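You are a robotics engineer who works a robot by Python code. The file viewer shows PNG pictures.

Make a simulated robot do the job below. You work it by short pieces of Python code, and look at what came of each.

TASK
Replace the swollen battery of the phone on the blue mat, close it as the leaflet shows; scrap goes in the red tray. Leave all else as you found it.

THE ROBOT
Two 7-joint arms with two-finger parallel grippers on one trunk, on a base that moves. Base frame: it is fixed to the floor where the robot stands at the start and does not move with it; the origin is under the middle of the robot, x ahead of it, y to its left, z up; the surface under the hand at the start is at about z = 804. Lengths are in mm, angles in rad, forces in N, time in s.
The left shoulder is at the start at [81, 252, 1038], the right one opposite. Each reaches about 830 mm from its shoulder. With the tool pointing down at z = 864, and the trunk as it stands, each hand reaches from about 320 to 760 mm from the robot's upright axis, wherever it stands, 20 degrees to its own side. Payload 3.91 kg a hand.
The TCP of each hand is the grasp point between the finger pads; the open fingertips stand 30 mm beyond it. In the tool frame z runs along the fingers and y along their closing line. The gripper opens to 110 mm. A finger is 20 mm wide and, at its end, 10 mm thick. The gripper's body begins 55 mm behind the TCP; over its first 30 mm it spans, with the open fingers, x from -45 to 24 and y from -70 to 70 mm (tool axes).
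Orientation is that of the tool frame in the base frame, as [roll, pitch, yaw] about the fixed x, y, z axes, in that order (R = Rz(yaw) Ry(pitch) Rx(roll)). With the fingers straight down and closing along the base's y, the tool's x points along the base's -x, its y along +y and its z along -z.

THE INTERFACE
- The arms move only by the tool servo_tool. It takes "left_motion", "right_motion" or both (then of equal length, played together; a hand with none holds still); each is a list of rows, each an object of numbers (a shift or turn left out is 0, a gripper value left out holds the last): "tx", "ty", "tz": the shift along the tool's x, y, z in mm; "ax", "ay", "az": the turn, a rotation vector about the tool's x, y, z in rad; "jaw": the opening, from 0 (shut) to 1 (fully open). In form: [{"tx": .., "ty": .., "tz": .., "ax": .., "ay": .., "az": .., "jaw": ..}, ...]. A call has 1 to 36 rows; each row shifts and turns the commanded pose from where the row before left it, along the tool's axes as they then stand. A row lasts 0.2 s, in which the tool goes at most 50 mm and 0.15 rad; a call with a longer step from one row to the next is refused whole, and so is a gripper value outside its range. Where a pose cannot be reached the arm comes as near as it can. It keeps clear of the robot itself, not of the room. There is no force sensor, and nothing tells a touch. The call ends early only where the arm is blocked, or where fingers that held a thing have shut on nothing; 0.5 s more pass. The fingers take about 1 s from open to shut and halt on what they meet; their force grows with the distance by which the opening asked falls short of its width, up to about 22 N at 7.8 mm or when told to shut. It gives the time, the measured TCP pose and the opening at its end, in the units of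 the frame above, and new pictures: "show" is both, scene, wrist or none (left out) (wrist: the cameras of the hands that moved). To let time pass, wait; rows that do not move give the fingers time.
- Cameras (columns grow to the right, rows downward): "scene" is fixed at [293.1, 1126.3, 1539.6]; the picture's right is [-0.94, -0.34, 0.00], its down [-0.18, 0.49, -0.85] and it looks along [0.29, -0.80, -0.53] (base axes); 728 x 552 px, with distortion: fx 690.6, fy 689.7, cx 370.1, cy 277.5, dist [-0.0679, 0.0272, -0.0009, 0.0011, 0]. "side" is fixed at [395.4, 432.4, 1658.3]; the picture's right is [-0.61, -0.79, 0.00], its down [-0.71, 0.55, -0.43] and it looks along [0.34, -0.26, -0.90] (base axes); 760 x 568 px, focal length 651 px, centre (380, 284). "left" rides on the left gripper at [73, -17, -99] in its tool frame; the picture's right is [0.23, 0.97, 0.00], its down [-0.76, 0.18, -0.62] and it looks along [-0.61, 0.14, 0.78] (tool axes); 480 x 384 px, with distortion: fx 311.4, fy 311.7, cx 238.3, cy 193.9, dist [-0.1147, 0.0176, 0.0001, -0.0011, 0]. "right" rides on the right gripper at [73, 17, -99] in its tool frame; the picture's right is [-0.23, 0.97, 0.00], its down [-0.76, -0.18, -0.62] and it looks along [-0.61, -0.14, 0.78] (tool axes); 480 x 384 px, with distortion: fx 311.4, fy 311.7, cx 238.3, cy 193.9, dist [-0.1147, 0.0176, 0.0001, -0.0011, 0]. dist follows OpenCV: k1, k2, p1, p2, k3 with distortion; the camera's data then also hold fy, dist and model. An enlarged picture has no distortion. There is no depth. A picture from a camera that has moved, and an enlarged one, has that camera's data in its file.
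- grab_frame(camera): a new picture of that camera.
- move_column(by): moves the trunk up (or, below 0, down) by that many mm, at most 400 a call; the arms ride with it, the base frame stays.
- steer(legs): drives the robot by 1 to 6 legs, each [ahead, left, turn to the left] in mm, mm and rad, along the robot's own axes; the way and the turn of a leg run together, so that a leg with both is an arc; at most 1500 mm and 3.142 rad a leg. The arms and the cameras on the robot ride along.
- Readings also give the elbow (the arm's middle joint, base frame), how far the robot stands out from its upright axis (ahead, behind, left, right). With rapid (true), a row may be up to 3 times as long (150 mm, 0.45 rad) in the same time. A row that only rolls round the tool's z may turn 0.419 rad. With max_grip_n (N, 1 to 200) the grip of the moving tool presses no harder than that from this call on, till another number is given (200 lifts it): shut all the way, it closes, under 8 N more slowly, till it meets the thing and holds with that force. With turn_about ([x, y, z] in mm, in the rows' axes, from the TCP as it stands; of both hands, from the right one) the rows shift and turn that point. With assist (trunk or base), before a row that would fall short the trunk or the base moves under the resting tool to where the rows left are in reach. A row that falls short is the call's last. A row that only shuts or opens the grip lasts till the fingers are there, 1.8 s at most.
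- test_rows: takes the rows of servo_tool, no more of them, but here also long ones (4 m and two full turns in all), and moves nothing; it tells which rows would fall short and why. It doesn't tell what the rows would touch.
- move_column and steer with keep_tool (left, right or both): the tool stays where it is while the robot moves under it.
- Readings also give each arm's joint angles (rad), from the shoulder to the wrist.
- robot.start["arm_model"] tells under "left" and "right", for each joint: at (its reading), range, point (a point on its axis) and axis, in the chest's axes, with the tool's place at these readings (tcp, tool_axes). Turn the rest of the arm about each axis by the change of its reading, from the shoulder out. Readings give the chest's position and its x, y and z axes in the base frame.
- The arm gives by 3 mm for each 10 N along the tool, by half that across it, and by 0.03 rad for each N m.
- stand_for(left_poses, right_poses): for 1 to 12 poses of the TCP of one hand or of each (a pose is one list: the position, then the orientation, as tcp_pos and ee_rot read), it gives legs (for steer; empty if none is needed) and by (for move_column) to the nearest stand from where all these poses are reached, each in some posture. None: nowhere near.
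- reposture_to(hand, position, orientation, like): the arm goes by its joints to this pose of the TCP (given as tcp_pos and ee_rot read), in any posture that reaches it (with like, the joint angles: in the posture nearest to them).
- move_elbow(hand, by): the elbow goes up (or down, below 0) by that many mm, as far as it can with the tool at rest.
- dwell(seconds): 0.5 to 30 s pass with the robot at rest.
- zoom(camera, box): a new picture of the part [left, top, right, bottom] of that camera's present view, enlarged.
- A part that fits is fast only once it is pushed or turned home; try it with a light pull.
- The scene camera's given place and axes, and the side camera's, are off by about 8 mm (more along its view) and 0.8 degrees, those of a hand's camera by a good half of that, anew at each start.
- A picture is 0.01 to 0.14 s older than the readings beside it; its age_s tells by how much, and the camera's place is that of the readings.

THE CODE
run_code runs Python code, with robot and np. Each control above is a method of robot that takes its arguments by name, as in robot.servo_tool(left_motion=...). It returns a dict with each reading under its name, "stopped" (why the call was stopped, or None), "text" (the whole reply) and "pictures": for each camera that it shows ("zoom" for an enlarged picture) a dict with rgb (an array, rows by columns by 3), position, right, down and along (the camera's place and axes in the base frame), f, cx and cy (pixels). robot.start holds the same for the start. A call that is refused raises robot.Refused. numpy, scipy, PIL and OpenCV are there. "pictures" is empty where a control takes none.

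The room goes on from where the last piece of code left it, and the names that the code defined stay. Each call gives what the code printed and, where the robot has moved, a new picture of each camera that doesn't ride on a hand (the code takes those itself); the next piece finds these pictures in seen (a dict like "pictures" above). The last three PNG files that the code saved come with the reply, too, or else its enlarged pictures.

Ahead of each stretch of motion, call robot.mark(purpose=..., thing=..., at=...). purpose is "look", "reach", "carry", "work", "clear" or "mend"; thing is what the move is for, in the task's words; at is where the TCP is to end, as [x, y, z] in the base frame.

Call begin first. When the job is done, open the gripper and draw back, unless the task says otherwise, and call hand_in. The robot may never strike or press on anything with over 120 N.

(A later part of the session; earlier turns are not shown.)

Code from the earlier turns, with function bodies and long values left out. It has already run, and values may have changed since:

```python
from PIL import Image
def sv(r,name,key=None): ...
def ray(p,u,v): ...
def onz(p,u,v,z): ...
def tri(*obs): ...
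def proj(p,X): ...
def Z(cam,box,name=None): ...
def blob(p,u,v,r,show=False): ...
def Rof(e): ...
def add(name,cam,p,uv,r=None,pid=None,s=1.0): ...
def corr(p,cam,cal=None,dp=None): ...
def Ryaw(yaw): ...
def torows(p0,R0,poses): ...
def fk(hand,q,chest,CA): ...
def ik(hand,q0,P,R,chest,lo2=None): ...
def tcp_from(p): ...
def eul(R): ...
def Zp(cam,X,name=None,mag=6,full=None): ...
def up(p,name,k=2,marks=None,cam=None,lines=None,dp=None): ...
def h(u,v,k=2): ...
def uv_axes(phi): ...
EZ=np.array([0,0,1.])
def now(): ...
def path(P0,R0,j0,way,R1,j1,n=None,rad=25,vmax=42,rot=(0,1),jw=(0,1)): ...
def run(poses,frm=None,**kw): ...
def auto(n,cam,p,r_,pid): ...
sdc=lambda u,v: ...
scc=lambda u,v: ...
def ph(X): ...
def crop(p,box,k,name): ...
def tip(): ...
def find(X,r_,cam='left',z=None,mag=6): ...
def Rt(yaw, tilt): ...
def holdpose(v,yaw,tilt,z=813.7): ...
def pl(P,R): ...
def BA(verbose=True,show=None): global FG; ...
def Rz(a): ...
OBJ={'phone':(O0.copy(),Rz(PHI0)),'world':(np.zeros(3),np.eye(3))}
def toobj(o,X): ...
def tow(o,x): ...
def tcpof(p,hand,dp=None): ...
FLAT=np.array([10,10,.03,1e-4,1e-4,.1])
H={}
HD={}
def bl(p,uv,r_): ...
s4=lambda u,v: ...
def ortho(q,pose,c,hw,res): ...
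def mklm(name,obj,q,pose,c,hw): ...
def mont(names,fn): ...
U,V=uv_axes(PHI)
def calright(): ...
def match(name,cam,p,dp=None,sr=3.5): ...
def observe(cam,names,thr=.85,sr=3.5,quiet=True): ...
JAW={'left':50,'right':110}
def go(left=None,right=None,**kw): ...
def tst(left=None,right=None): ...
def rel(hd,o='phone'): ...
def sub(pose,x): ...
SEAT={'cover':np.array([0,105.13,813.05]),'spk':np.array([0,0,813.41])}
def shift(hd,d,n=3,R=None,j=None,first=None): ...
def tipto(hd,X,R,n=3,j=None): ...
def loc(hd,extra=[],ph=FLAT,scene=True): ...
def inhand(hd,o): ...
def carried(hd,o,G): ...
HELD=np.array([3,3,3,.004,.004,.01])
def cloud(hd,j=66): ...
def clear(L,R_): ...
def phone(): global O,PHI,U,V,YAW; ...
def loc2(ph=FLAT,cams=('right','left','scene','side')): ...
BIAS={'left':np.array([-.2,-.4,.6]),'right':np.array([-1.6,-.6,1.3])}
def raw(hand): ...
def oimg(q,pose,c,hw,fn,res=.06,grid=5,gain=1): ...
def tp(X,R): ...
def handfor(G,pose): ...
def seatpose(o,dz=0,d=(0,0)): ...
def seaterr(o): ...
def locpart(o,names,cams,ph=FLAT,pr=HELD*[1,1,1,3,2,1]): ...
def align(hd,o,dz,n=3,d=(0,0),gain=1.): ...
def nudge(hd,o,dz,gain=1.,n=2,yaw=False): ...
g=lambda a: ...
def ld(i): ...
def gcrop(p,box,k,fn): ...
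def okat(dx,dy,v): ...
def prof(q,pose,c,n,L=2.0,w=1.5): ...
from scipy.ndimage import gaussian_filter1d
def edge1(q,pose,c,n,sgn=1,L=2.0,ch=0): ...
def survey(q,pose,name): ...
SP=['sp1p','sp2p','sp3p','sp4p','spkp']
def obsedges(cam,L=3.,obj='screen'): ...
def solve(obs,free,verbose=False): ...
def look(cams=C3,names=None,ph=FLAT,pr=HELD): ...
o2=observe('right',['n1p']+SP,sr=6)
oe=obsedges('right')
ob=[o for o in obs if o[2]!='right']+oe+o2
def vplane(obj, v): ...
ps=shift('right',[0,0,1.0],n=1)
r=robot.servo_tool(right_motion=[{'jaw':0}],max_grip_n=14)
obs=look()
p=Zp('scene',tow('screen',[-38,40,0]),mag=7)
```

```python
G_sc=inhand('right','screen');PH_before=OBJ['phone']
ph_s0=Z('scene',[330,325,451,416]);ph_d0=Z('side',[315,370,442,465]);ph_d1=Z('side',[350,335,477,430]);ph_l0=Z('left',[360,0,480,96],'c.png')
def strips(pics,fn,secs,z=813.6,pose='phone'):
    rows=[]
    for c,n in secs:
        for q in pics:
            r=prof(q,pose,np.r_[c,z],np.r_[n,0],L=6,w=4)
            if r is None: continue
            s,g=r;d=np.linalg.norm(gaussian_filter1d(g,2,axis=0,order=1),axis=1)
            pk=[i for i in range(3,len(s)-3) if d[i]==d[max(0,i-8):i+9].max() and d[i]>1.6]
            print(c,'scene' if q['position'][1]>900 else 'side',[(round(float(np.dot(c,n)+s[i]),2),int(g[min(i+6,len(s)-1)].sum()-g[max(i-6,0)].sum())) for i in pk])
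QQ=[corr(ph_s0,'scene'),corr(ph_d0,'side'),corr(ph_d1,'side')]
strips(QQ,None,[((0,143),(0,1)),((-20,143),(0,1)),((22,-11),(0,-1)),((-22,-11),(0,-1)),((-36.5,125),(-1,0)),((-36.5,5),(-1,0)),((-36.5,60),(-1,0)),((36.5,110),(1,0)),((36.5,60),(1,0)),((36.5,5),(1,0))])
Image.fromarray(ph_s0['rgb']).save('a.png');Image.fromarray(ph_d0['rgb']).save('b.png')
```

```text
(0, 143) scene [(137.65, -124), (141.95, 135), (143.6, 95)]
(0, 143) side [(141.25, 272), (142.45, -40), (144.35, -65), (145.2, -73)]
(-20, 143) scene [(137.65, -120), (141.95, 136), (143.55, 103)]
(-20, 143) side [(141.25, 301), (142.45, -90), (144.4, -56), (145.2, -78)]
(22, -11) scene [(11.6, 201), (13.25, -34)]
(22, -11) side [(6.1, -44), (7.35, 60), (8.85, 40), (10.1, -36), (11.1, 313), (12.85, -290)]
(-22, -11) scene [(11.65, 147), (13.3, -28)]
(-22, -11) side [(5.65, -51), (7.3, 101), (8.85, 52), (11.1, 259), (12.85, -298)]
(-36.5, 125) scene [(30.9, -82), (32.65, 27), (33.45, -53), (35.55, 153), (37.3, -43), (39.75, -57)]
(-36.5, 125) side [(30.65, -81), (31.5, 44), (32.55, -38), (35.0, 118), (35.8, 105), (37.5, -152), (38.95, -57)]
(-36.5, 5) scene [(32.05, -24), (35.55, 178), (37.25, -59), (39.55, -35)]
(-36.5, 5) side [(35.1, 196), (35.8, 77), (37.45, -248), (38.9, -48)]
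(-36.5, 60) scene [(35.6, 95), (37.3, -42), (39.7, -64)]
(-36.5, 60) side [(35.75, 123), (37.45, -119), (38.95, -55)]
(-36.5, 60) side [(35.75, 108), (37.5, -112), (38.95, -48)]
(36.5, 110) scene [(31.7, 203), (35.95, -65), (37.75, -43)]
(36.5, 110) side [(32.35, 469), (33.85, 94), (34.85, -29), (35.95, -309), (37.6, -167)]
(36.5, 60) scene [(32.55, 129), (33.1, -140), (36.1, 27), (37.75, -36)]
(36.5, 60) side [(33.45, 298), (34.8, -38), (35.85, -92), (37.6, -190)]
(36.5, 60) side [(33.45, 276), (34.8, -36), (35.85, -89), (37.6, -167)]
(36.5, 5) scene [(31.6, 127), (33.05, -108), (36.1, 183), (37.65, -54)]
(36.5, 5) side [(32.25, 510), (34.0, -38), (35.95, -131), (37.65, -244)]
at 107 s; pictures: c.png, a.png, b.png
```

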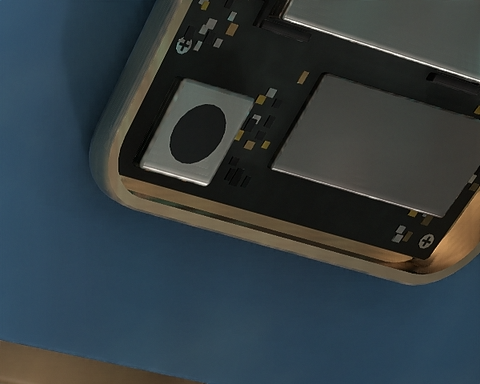

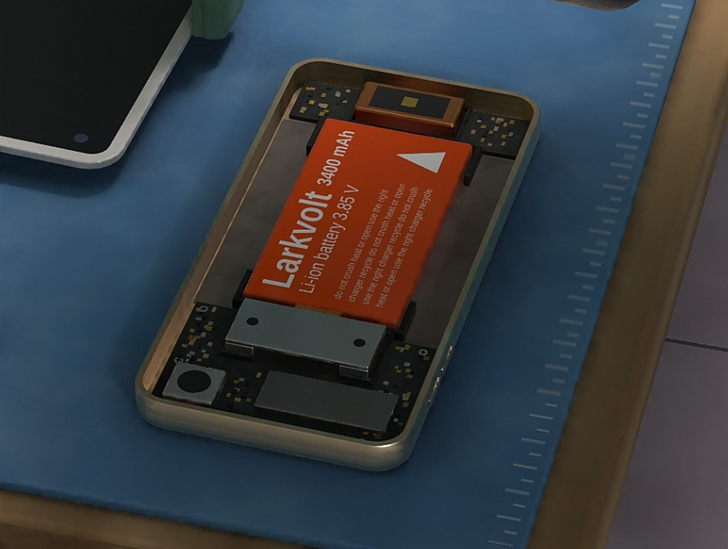

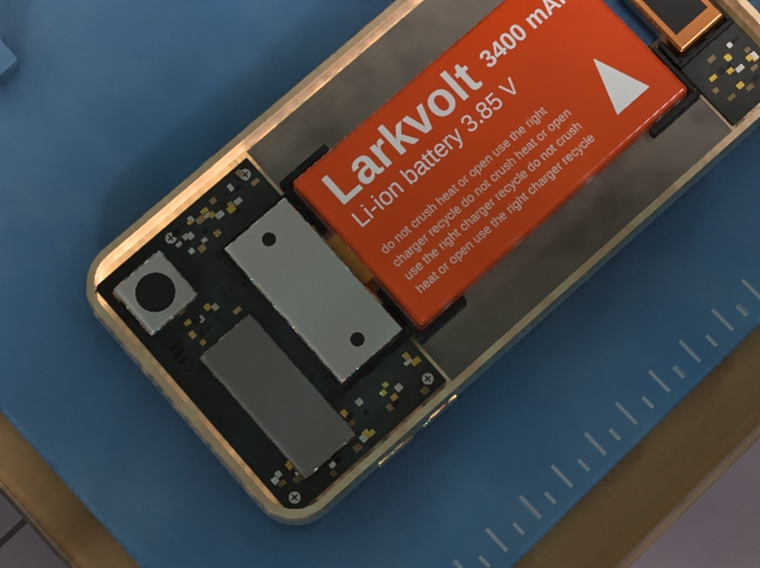

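```python
SEAT['screen']=np.array([-.03,65.78,816.6])
P0,R0=H['right'];P1,R1=handfor(G_sc,seatpose('screen',8.5))
ps=path(P0,R0,None,[P0+[0,0,27],P1+[0,0,19],P1],R1,None,n=12,rad=14,rot=(.15,.8))
if tst(right=ps):
    robot.mark(purpose='carry',thing='screen of the phone',at=P1.tolist())
    go(right=ps);HD['right']=np.r_[BIAS['right'],0,0,0];carried('right','screen',G_sc)
    obs=look(names=[],ph=None,pr=HELD*[1,1,1,5,3,1]);obs=look(names=[],ph=None,pr=HELD*[1,1,1,3,2,1]);seaterr('screen')
    Z('scene',[330,325,451,416],'a.png');Z('side',[315,370,442,465],'b.png');up(robot.grab_frame(camera='right')['pictures']['right'],'v_right.png',2)
```

```text
12 every row is in reach
t 110.0 stopped None
right P [582.62 273.33 852.54] err [-0.26 -0.95 -0.6 ] mrad [-1.74 -9.73  0.99] jaw 75.2 q [2.126, -0.18, -1.529, 1.499, 1.532, -1.616, 0.042]
{'scene': (0, 37), 'side': (0, 27), 'right': (0, 25)}
solve n 89 med 0.15 {'right': array([-1.36,  0.46,  1.17,  1.3 ,  0.78, -0.92])} []
phone [586.43 208.21  -0.  ] 0.056433086382367076
screen [582.85 274.18 824.48] [-1.93 -8.31 56.49]
right tip in screen [ 0.08  0.31 -1.98] rot mrad [ 1.83  5.36 -1.15]
{'scene': (0, 37), 'side': (0, 27), 'right': (0, 25)}
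solve n 89 med 0.22 {'right': array([-1.38,  0.45,  1.22,  1.33,  0.78, -1.04])} []
phone [586.43 208.21  -0.  ] 0.056433086382367076
screen [582.84 274.19 824.53] [-1.42 -8.16 56.36]
right tip in screen [ 0.08  0.3  -1.99] rot mrad [ 1.34  5.22 -1.14]
>> screen off seat [0.2  0.21 7.98] mrad [-1.55 -8.07 -0.08]
at 110 s; pictures: scene, side, a.png, b.png, v_right.png
```

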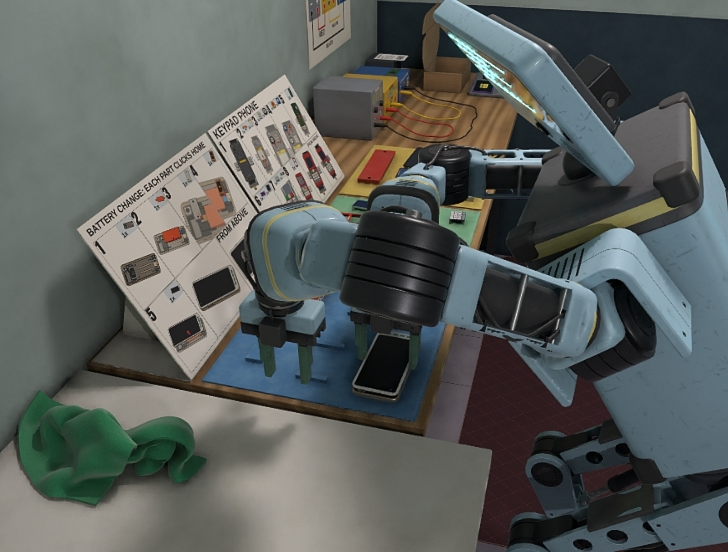

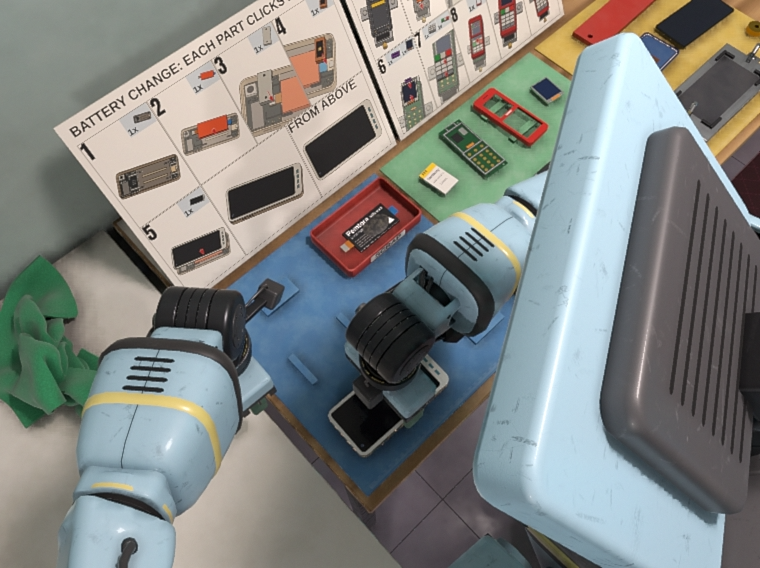

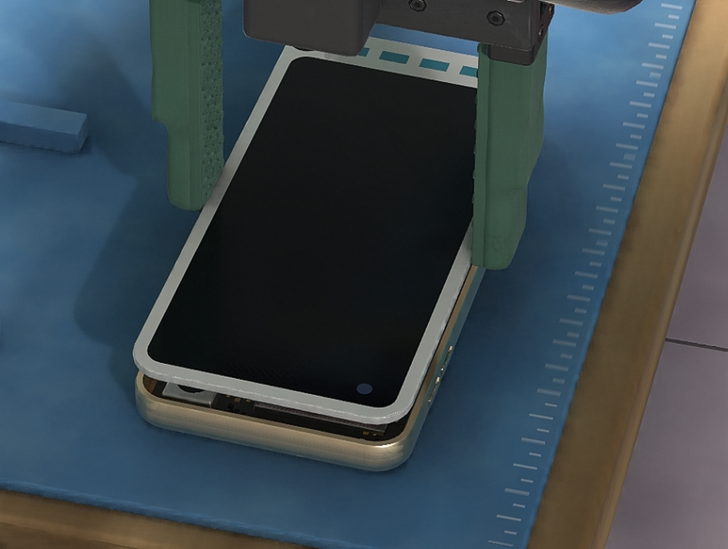

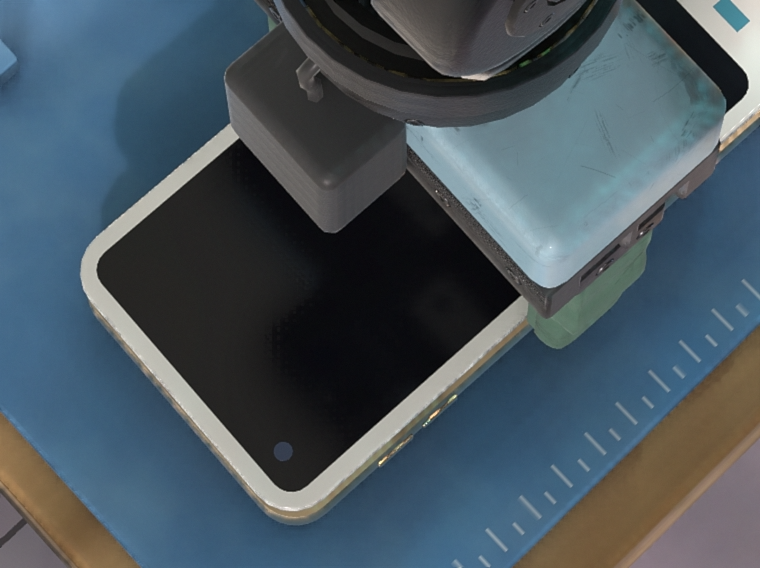

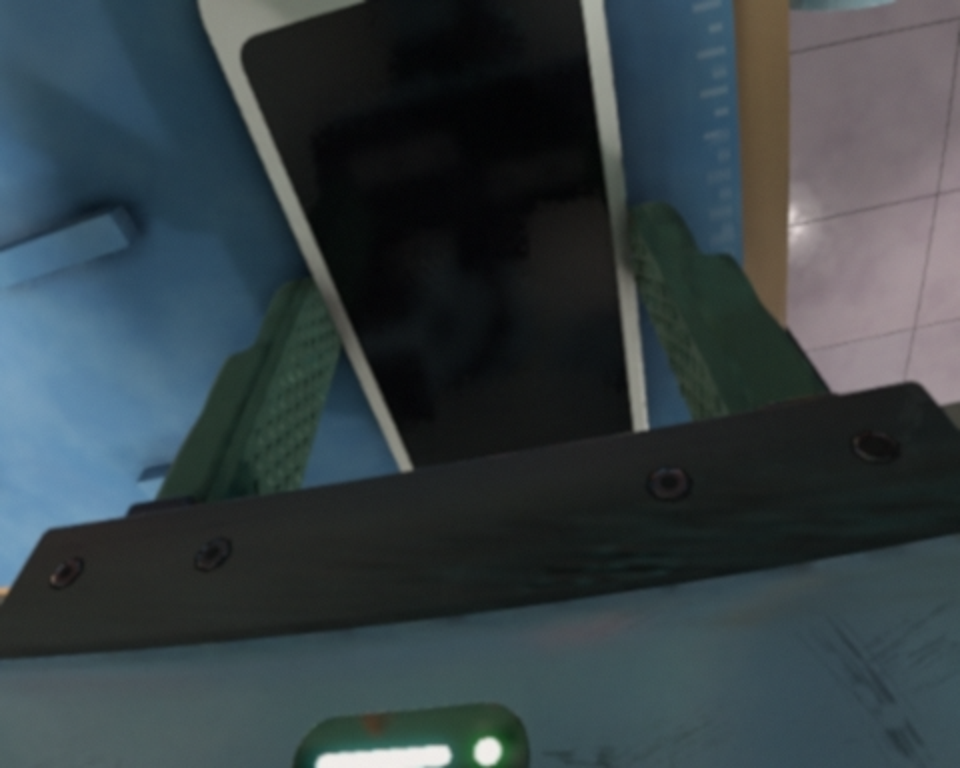

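```python
robot.mark(purpose='carry',thing='screen of the phone',at=(H['right'][0]-[0,0,5.2]).tolist())
nudge('right','screen',2.8,gain=1.,n=3)
def lk(pics=True):
    obs=look(names=[],ph=None,pr=HELD*[1,1,1,3,2,1]);seaterr('screen')
    if pics:
        p=Z('scene',[330,325,451,416],'a.png');Z('side',[315,370,442,465],'b.png')
        oimg(corr(p,'scene'),vplane('phone',144.5),[0,-812,0],(44,12),'c.png',res=.06,gain=1.4)
lk()
```

```text
>> screen off seat [0.2  0.21 7.98] mrad [-1.55 -8.07 -0.08]
t 110.8 stopped None
right P [583.03 273.61 848.63] err [ 0.38 -0.66  1.26] mrad [-1.57 -1.24  1.46] jaw 75.2 q [2.119, -0.176, -1.534, 1.504, 1.527, -1.611, 0.045]
{'scene': (0, 38), 'side': (0, 26), 'right': (0, 25)}
solve n 89 med 0.17 {'right': array([-2.45, -0.76,  1.12,  0.66,  0.77, -1.71])} []
phone [586.43 208.21  -0.  ] 0.056433086382367076
screen [582.26 273.15 820.5 ] [-1.47 -6.99 56.23]
right tip in screen [ 0.07  0.31 -2.01] rot mrad [ 0.42  3.64 -1.25]
>> screen off seat [-0.44 -0.79  3.94] mrad [-1.57 -6.9  -0.2 ]
at 111 s; pictures: scene, side, a.png, b.png, c.png
```

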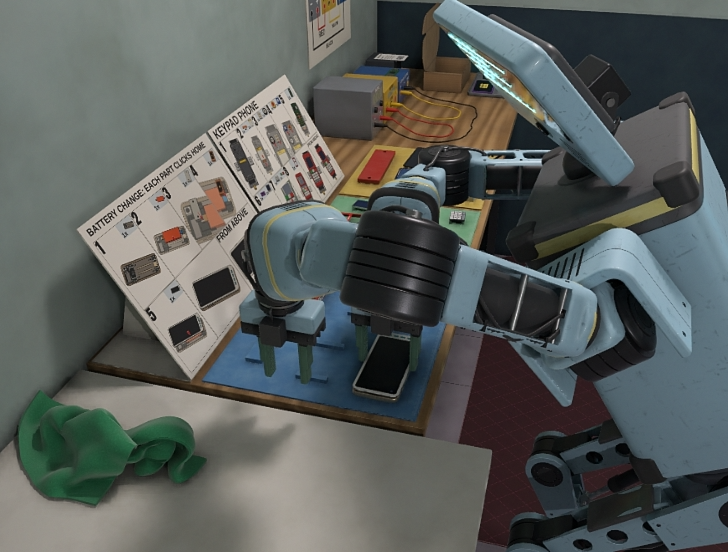

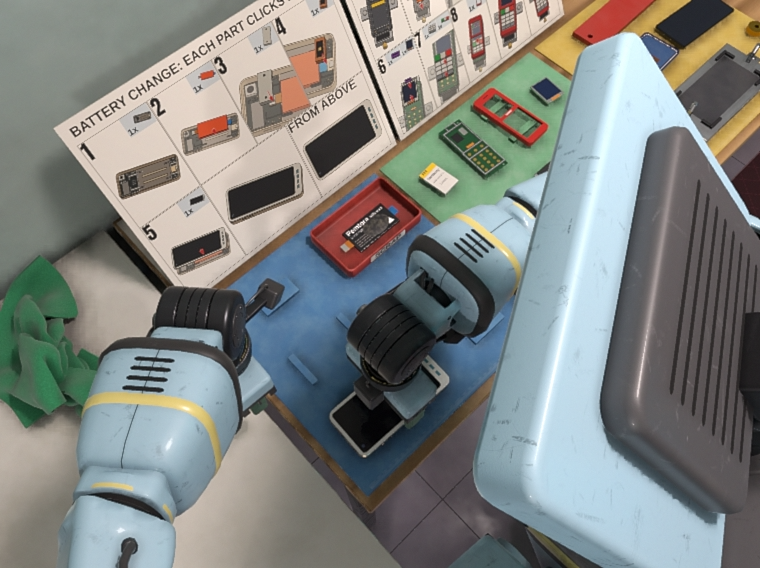

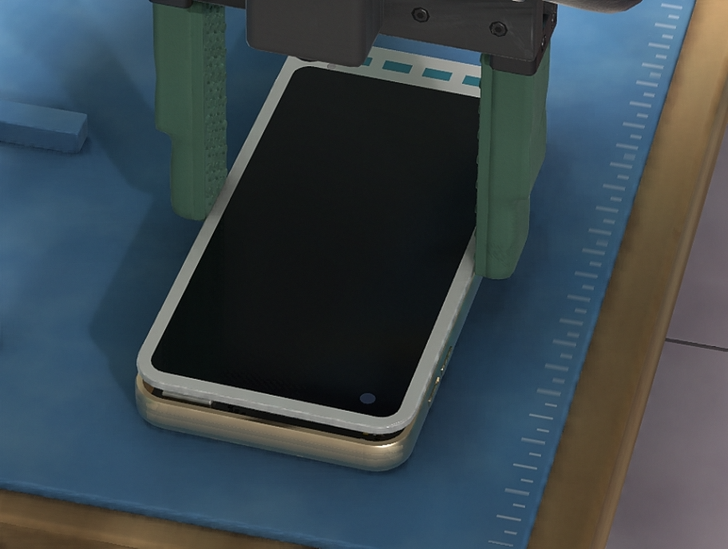

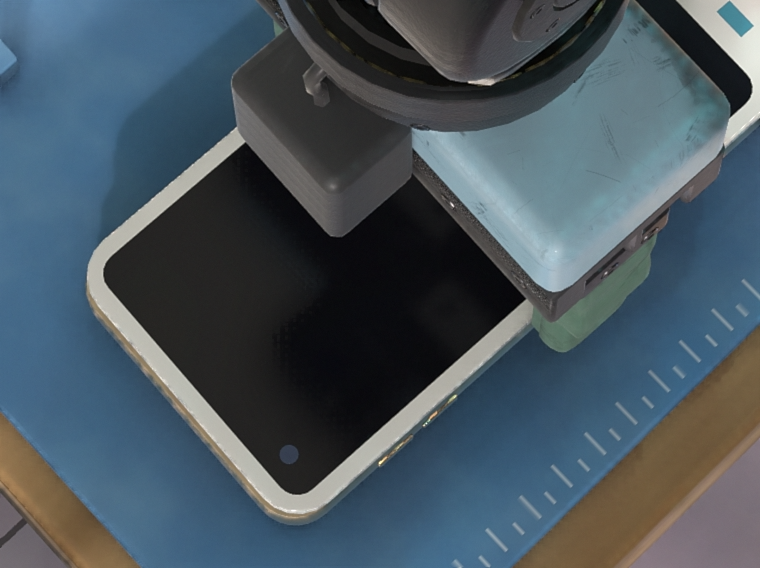

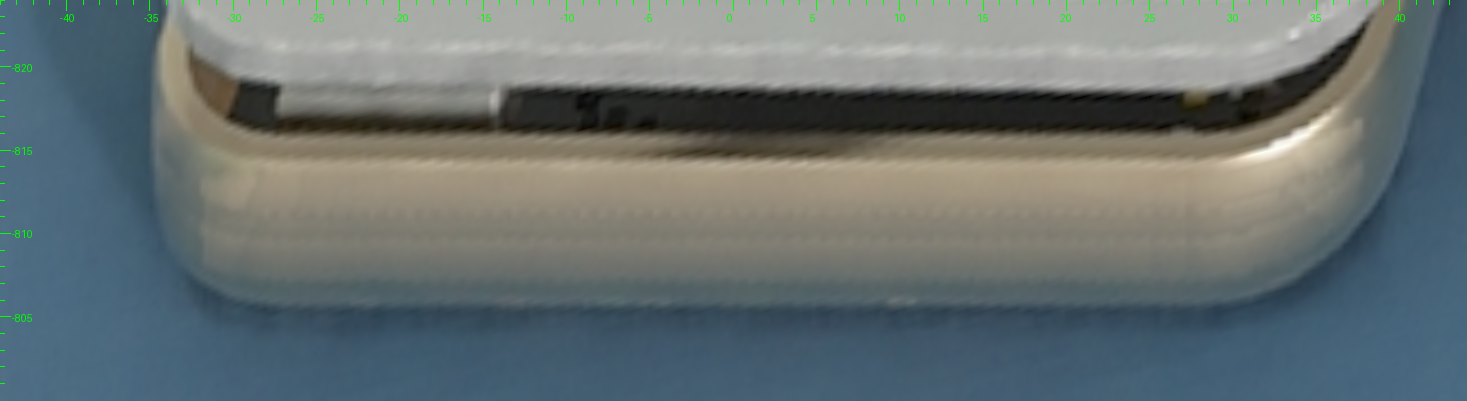

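```python
robot.mark(purpose='carry',thing='screen of the phone',at=(H['right'][0]+[.3,.6,-1.6]).tolist())
nudge('right','screen',2.3,gain=.8,n=2)
lk(False)
```

```text
>> screen off seat [-0.44 -0.79  3.94] mrad [-1.57 -6.9  -0.2 ]
t 111.5 stopped None
right P [582.65 274.09 846.64] err [ 0.11 -0.05 -0.2 ] mrad [1.19 1.06 1.64] jaw 75.2 q [2.115, -0.178, -1.538, 1.501, 1.524, -1.609, 0.04]
{'scene': (0, 37), 'side': (0, 27), 'right': (0, 25)}
solve n 89 med 0.16 {'right': array([-1.35, -0.73,  1.01,  0.14,  0.8 , -1.29])} []
phone [586.43 208.21  -0.  ] 0.056433086382367076
screen [582.89 273.64 818.34] [-1.24 -6.93 56.51]
right tip in screen [ 0.08  0.32 -1.99] rot mrad [ 1.62  5.37 -1.19]
>> screen off seat [ 0.21 -0.33  1.79] mrad [-1.33 -6.85  0.07]
at 112 s; pictures: scene, side, 1553_zoom.png, 1554_zoom.png, 1555_zoom.png
```

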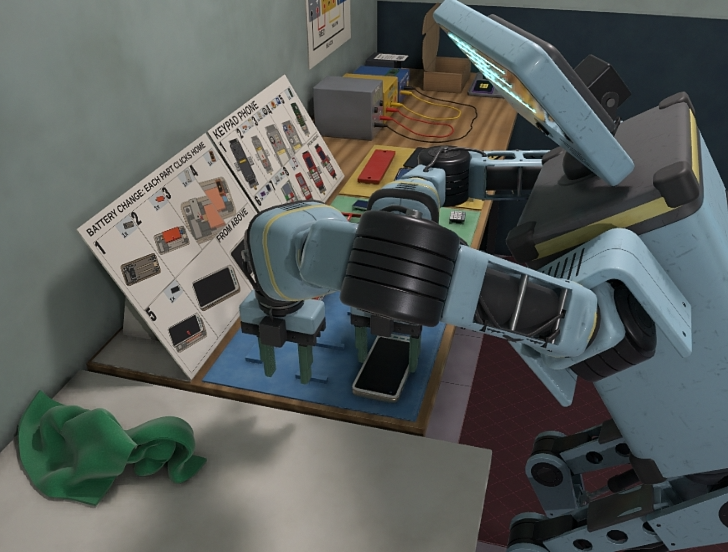

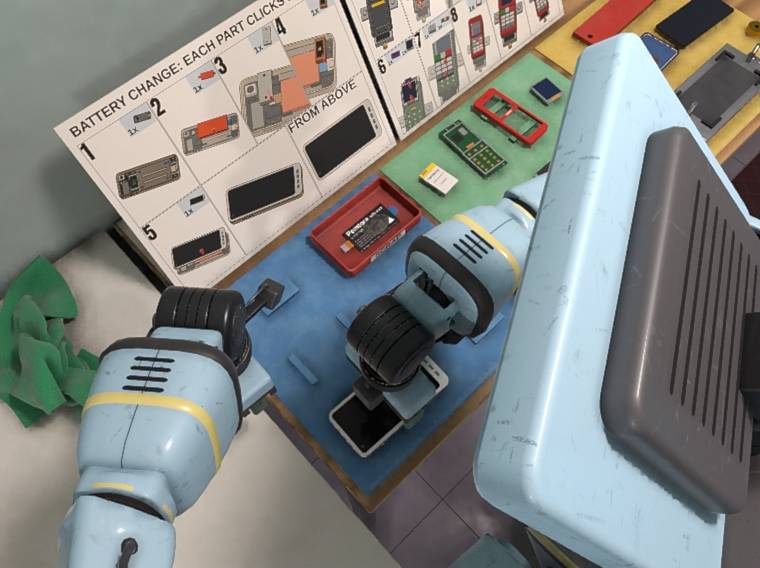

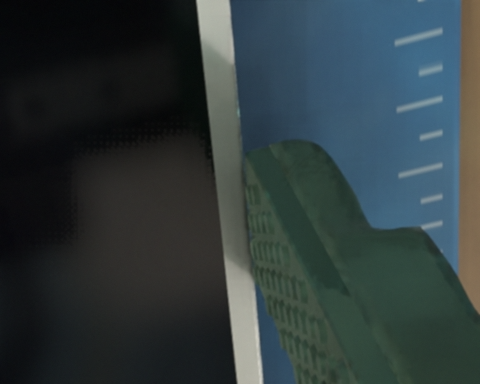

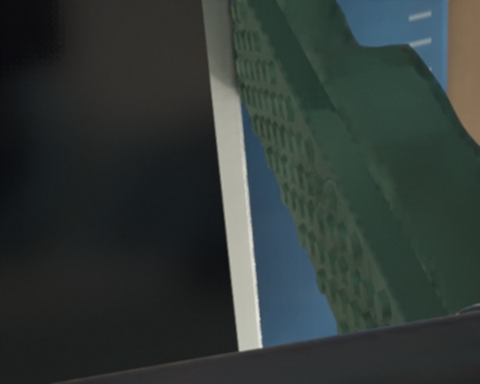

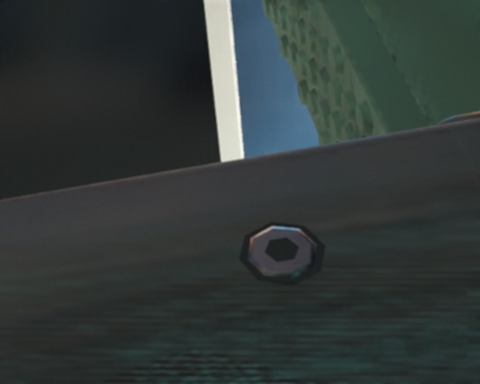

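```python
robot.mark(purpose='carry',thing='screen of the phone',at=(H['right'][0]+[0,.2,-1.6]).tolist())
ps=shift('right',.25*V-.05*U-1.6*EZ,n=2)
go(right=ps,max_grip_n=20);OBJ['screen']=(OBJ['screen'][0]-[0,0,.8],OBJ['screen'][1])
lk()
```

```text
t 112.2 stopped None
right P [582.55 274.68 846.39] err [-0.31  0.47  1.64] mrad [0.9  1.01 0.32] jaw 75.3 q [2.114, -0.18, -1.538, 1.497, 1.524, -1.607, 0.04]
{'scene': (0, 37), 'side': (0, 27), 'right': (0, 25)}
solve n 89 med 0.15 {'right': array([-1.33, -0.65,  0.68,  0.14,  0.84, -0.48])} []
phone [586.43 208.21  -0.  ] 0.056433086382367076
screen [582.69 274.35 817.77] [-0.23 -4.23 56.39]
right tip in screen [ 0.08  0.32 -2.  ] rot mrad [ 1.68  4.49 -1.23]
>> screen off seat [0.06 0.39 1.22] mrad [-0.25 -4.18 -0.05]
at 112 s; pictures: scene, side, a.png, b.png, c.png
```

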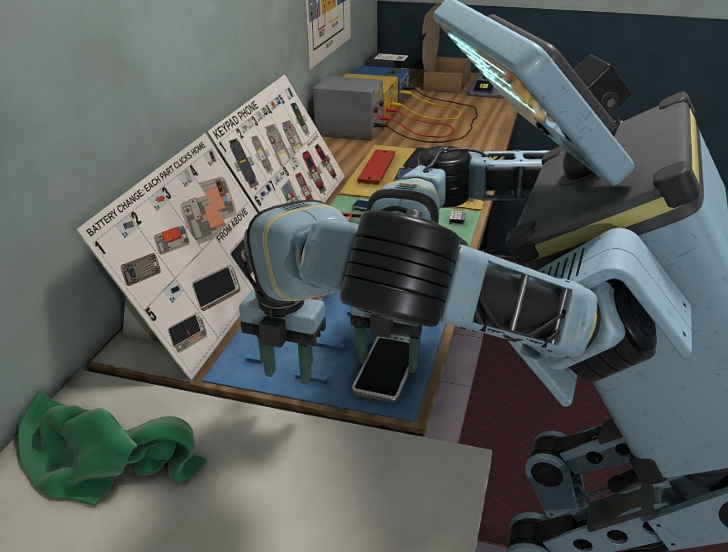

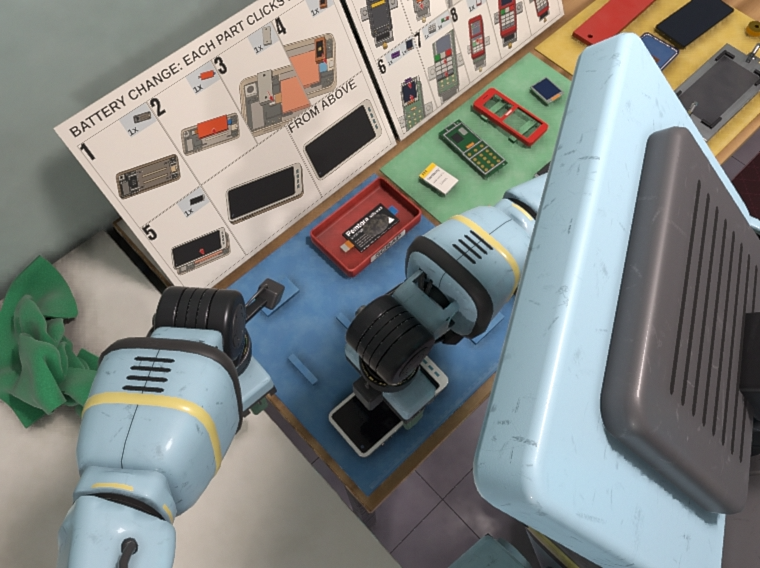

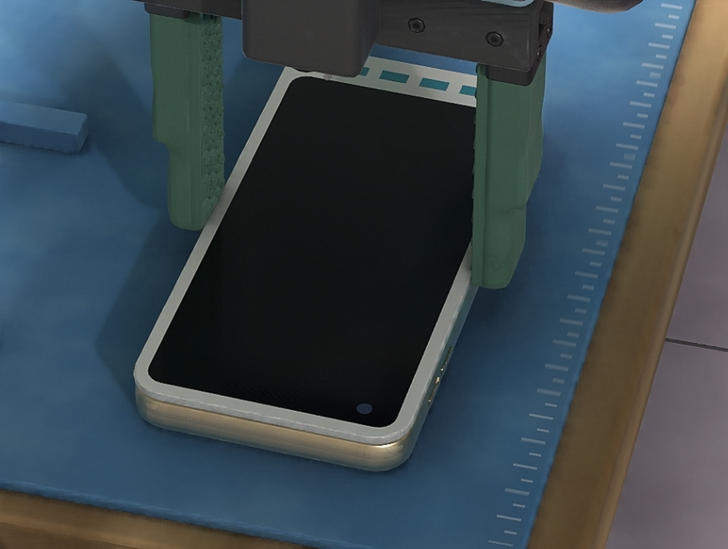

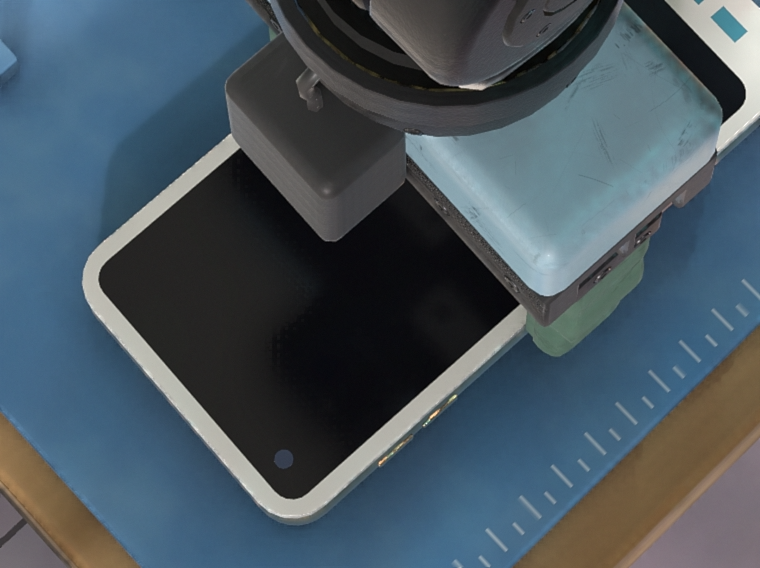

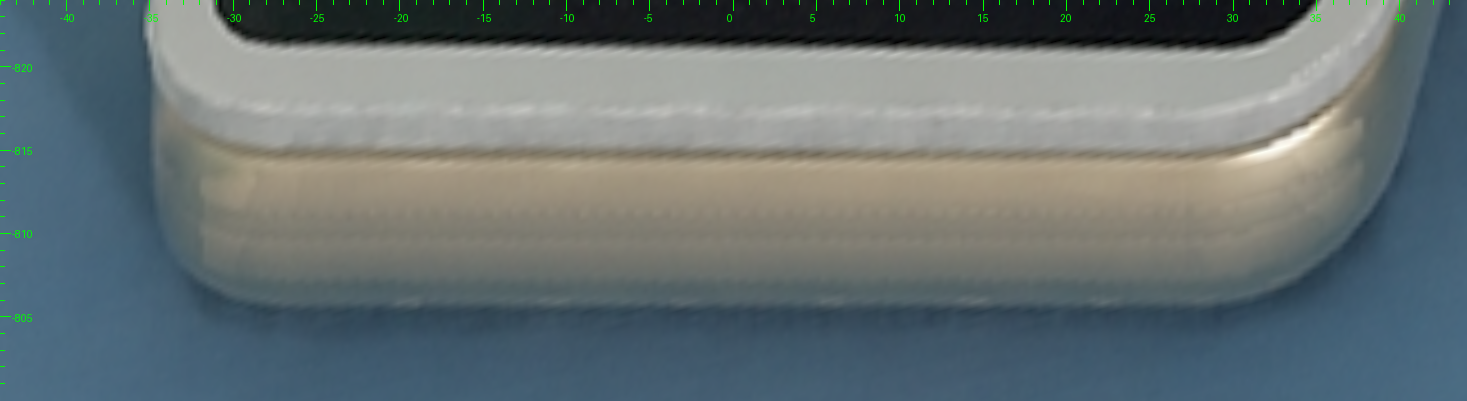

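```python
robot.mark(purpose='work',thing='screen of the phone',at=(H['right'][0]+[0,0,-1.2]).tolist())
ps=shift('right',-.2*V-5*EZ,n=4,first=-.2*V-.5*EZ)
go(right=ps);OBJ['screen']=(OBJ['screen'][0]-[0,0,.8],OBJ['screen'][1])
lk()
```

```text
t 113.3 stopped None
right P [582.57 275.08 845.29] err [-0.21  0.64  4.52] mrad [-0.11 -0.13  0.52] jaw 75.3 q [2.11, -0.18, -1.538, 1.496, 1.52, -1.609, 0.038]
{'scene': (0, 37), 'side': (0, 26), 'right': (0, 25)}
solve n 88 med 0.17 {'right': array([-1.37, -1.36,  0.73, -0.21,  0.84, -0.54])} []
phone [586.43 208.21  -0.  ] 0.056433086382367076
screen [582.68 273.99 816.82] [-0.17 -0.2  56.57]
right tip in screen [ 0.07  0.34 -2.13] rot mrad [ 1.22  1.19 -1.44]
>> screen off seat [0.03 0.02 0.28] mrad [-0.07 -0.16  0.13]
at 113 s; pictures: scene, side, a.png, b.png, c.png
```

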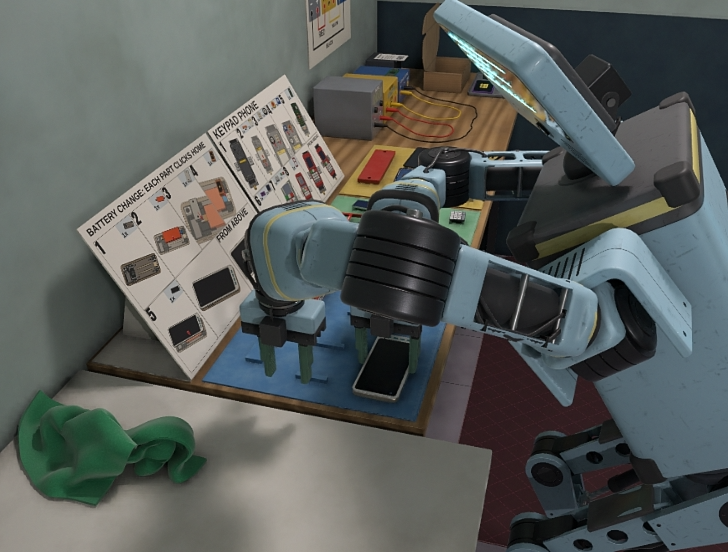

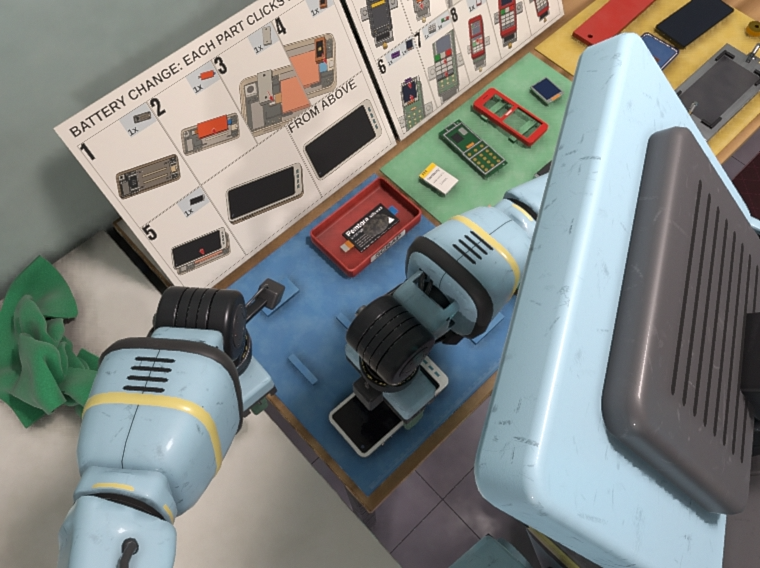

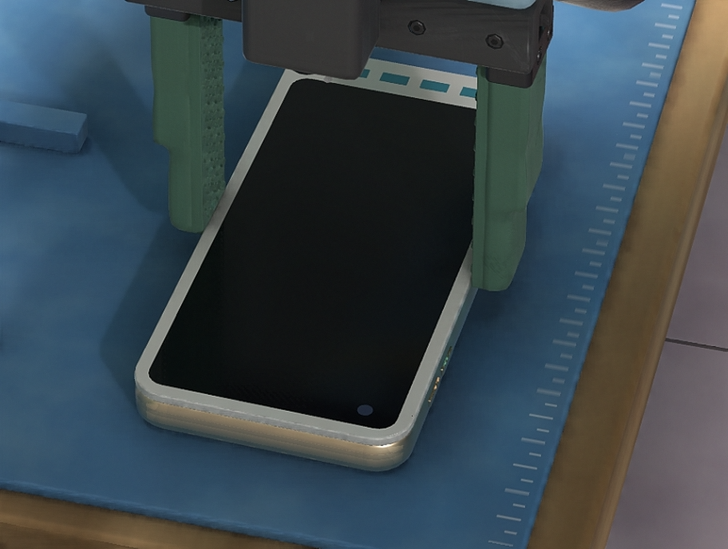

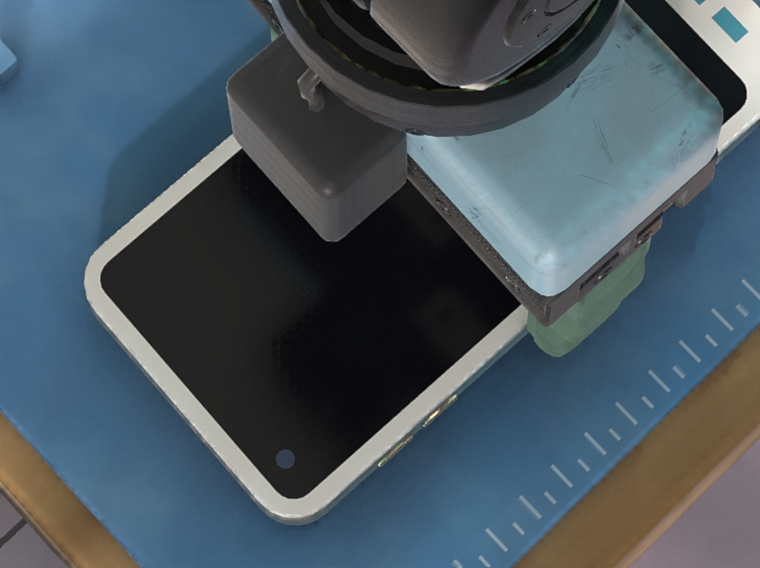

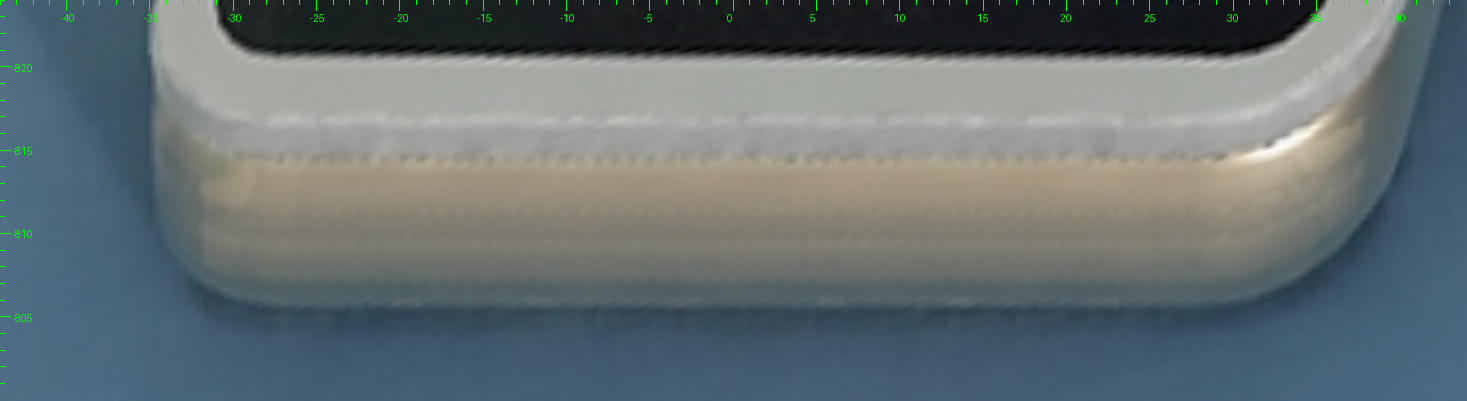

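```python
pA=Z('scene',[330,325,451,416]);SC_a=OBJ['screen']
robot.mark(purpose='work',thing='screen of the phone',at=(H['right'][0]+[0,0,-.2]).tolist())
go(right=shift('right',-2*EZ,n=2))
lk()
```

```text
t 113.9 stopped None
right P [582.57 275.05 845.26] err [-0.19  0.75  2.57] mrad [ 0.86 -2.81  0.46] jaw 75.3 q [2.11, -0.18, -1.539, 1.497, 1.518, -1.607, 0.04]
{'scene': (0, 37), 'side': (0, 26), 'right': (0, 25)}
solve n 88 med 0.15 {'right': array([-1.45, -1.27,  0.68, -0.49,  0.83, -0.8 ])} []
phone [586.43 208.21  -0.  ] 0.056433086382367076
screen [582.67 274.01 816.82] [-0.17  0.11 56.55]
right tip in screen [ 0.08  0.35 -2.23] rot mrad [ 1.48 -1.11 -1.76]
>> screen off seat [0.02 0.04 0.27] mrad [-0.06  0.16  0.12]
at 114 s; pictures: scene, side, a.png, b.png, c.png
```

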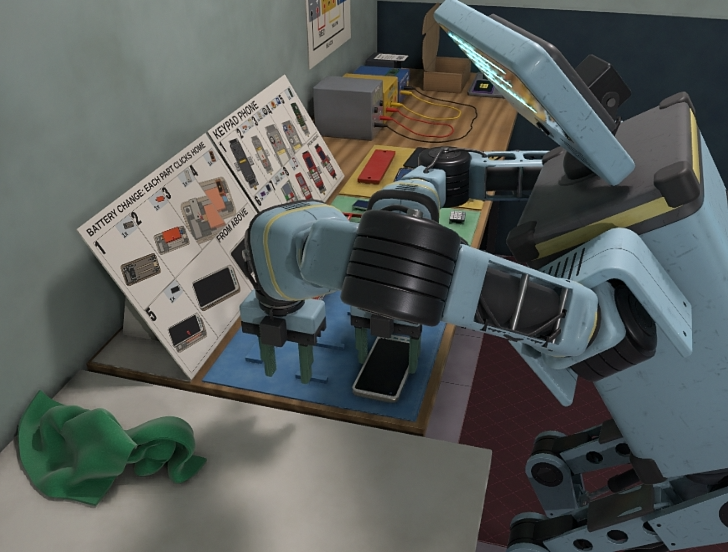

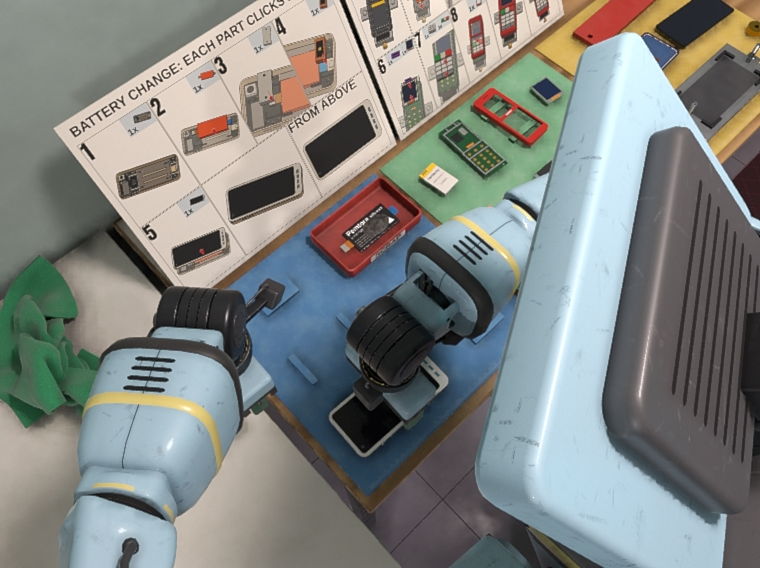

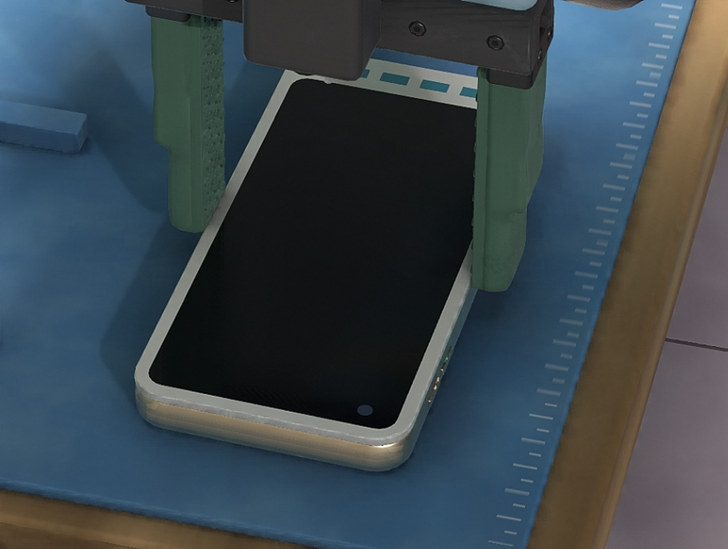

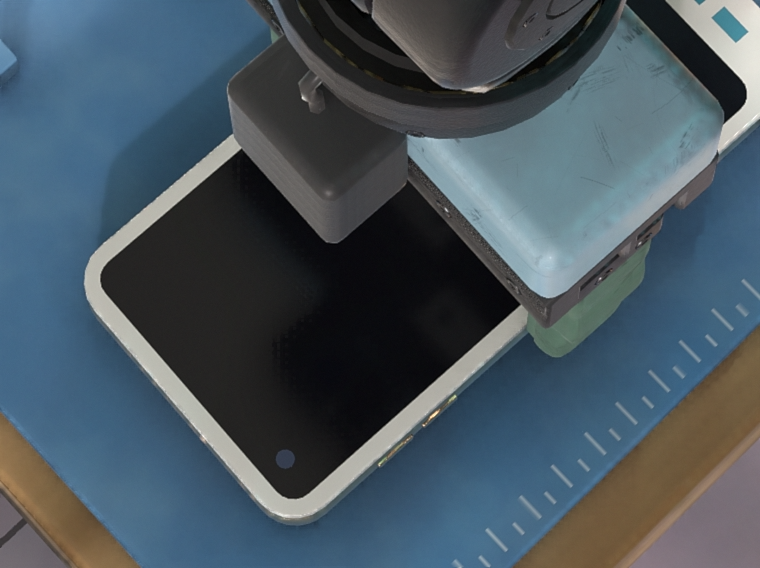

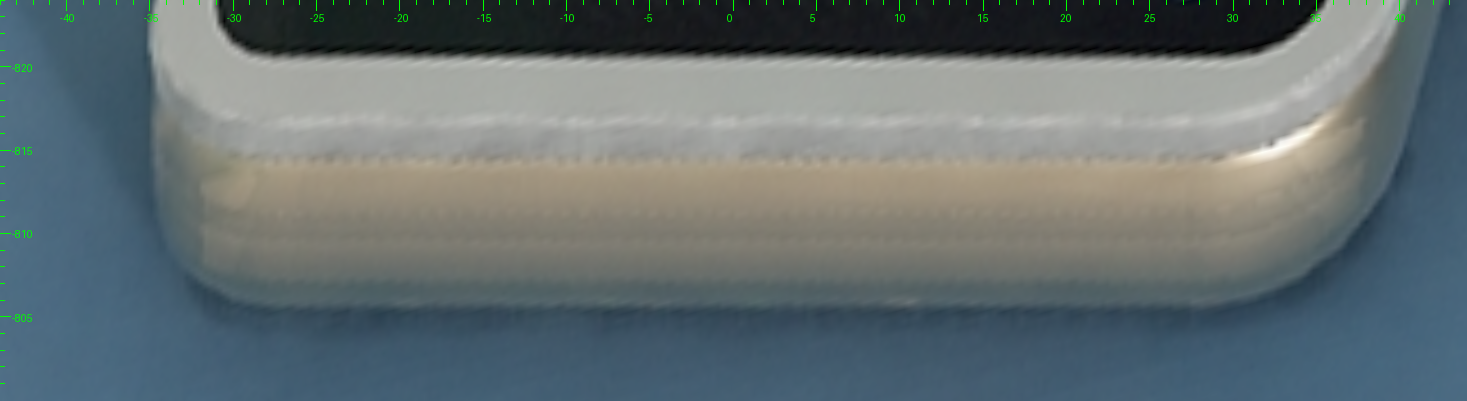

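```python
robot.mark(purpose='work',thing='screen of the phone',at=(H['right'][0]+[0,0,2.2]).tolist())
go(right=shift('right',9.8*EZ,n=4));OBJ['screen']=(OBJ['screen'][0]+[0,0,1.5],OBJ['screen'][1])
lk()
```

```text
t 115.0 stopped None
right P [582.77 274.78 844.9 ] err [ 0.07  0.46 -9.49] mrad [-3.   -0.48 -0.98] jaw 75.3 q [2.112, -0.178, -1.536, 1.499, 1.52, -1.611, 0.042]
{'scene': (0, 37), 'side': (0, 27), 'right': (0, 25)}
solve n 89 med 0.19 {'right': array([-1.45, -1.16,  1.94,  0.27,  0.8 ,  0.96])} []
phone [586.43 208.21  -0.  ] 0.056433086382367076
screen [582.73 273.86 817.86] [-1.51  2.24 57.07]
right tip in screen [ 0.08  0.36 -2.31] rot mrad [ 0.06 -2.81 -2.29]
>> screen off seat [ 0.07 -0.11  1.31] mrad [-1.34  2.33  0.63]
at 115 s; pictures: scene, side, a.png, b.png, c.png
```

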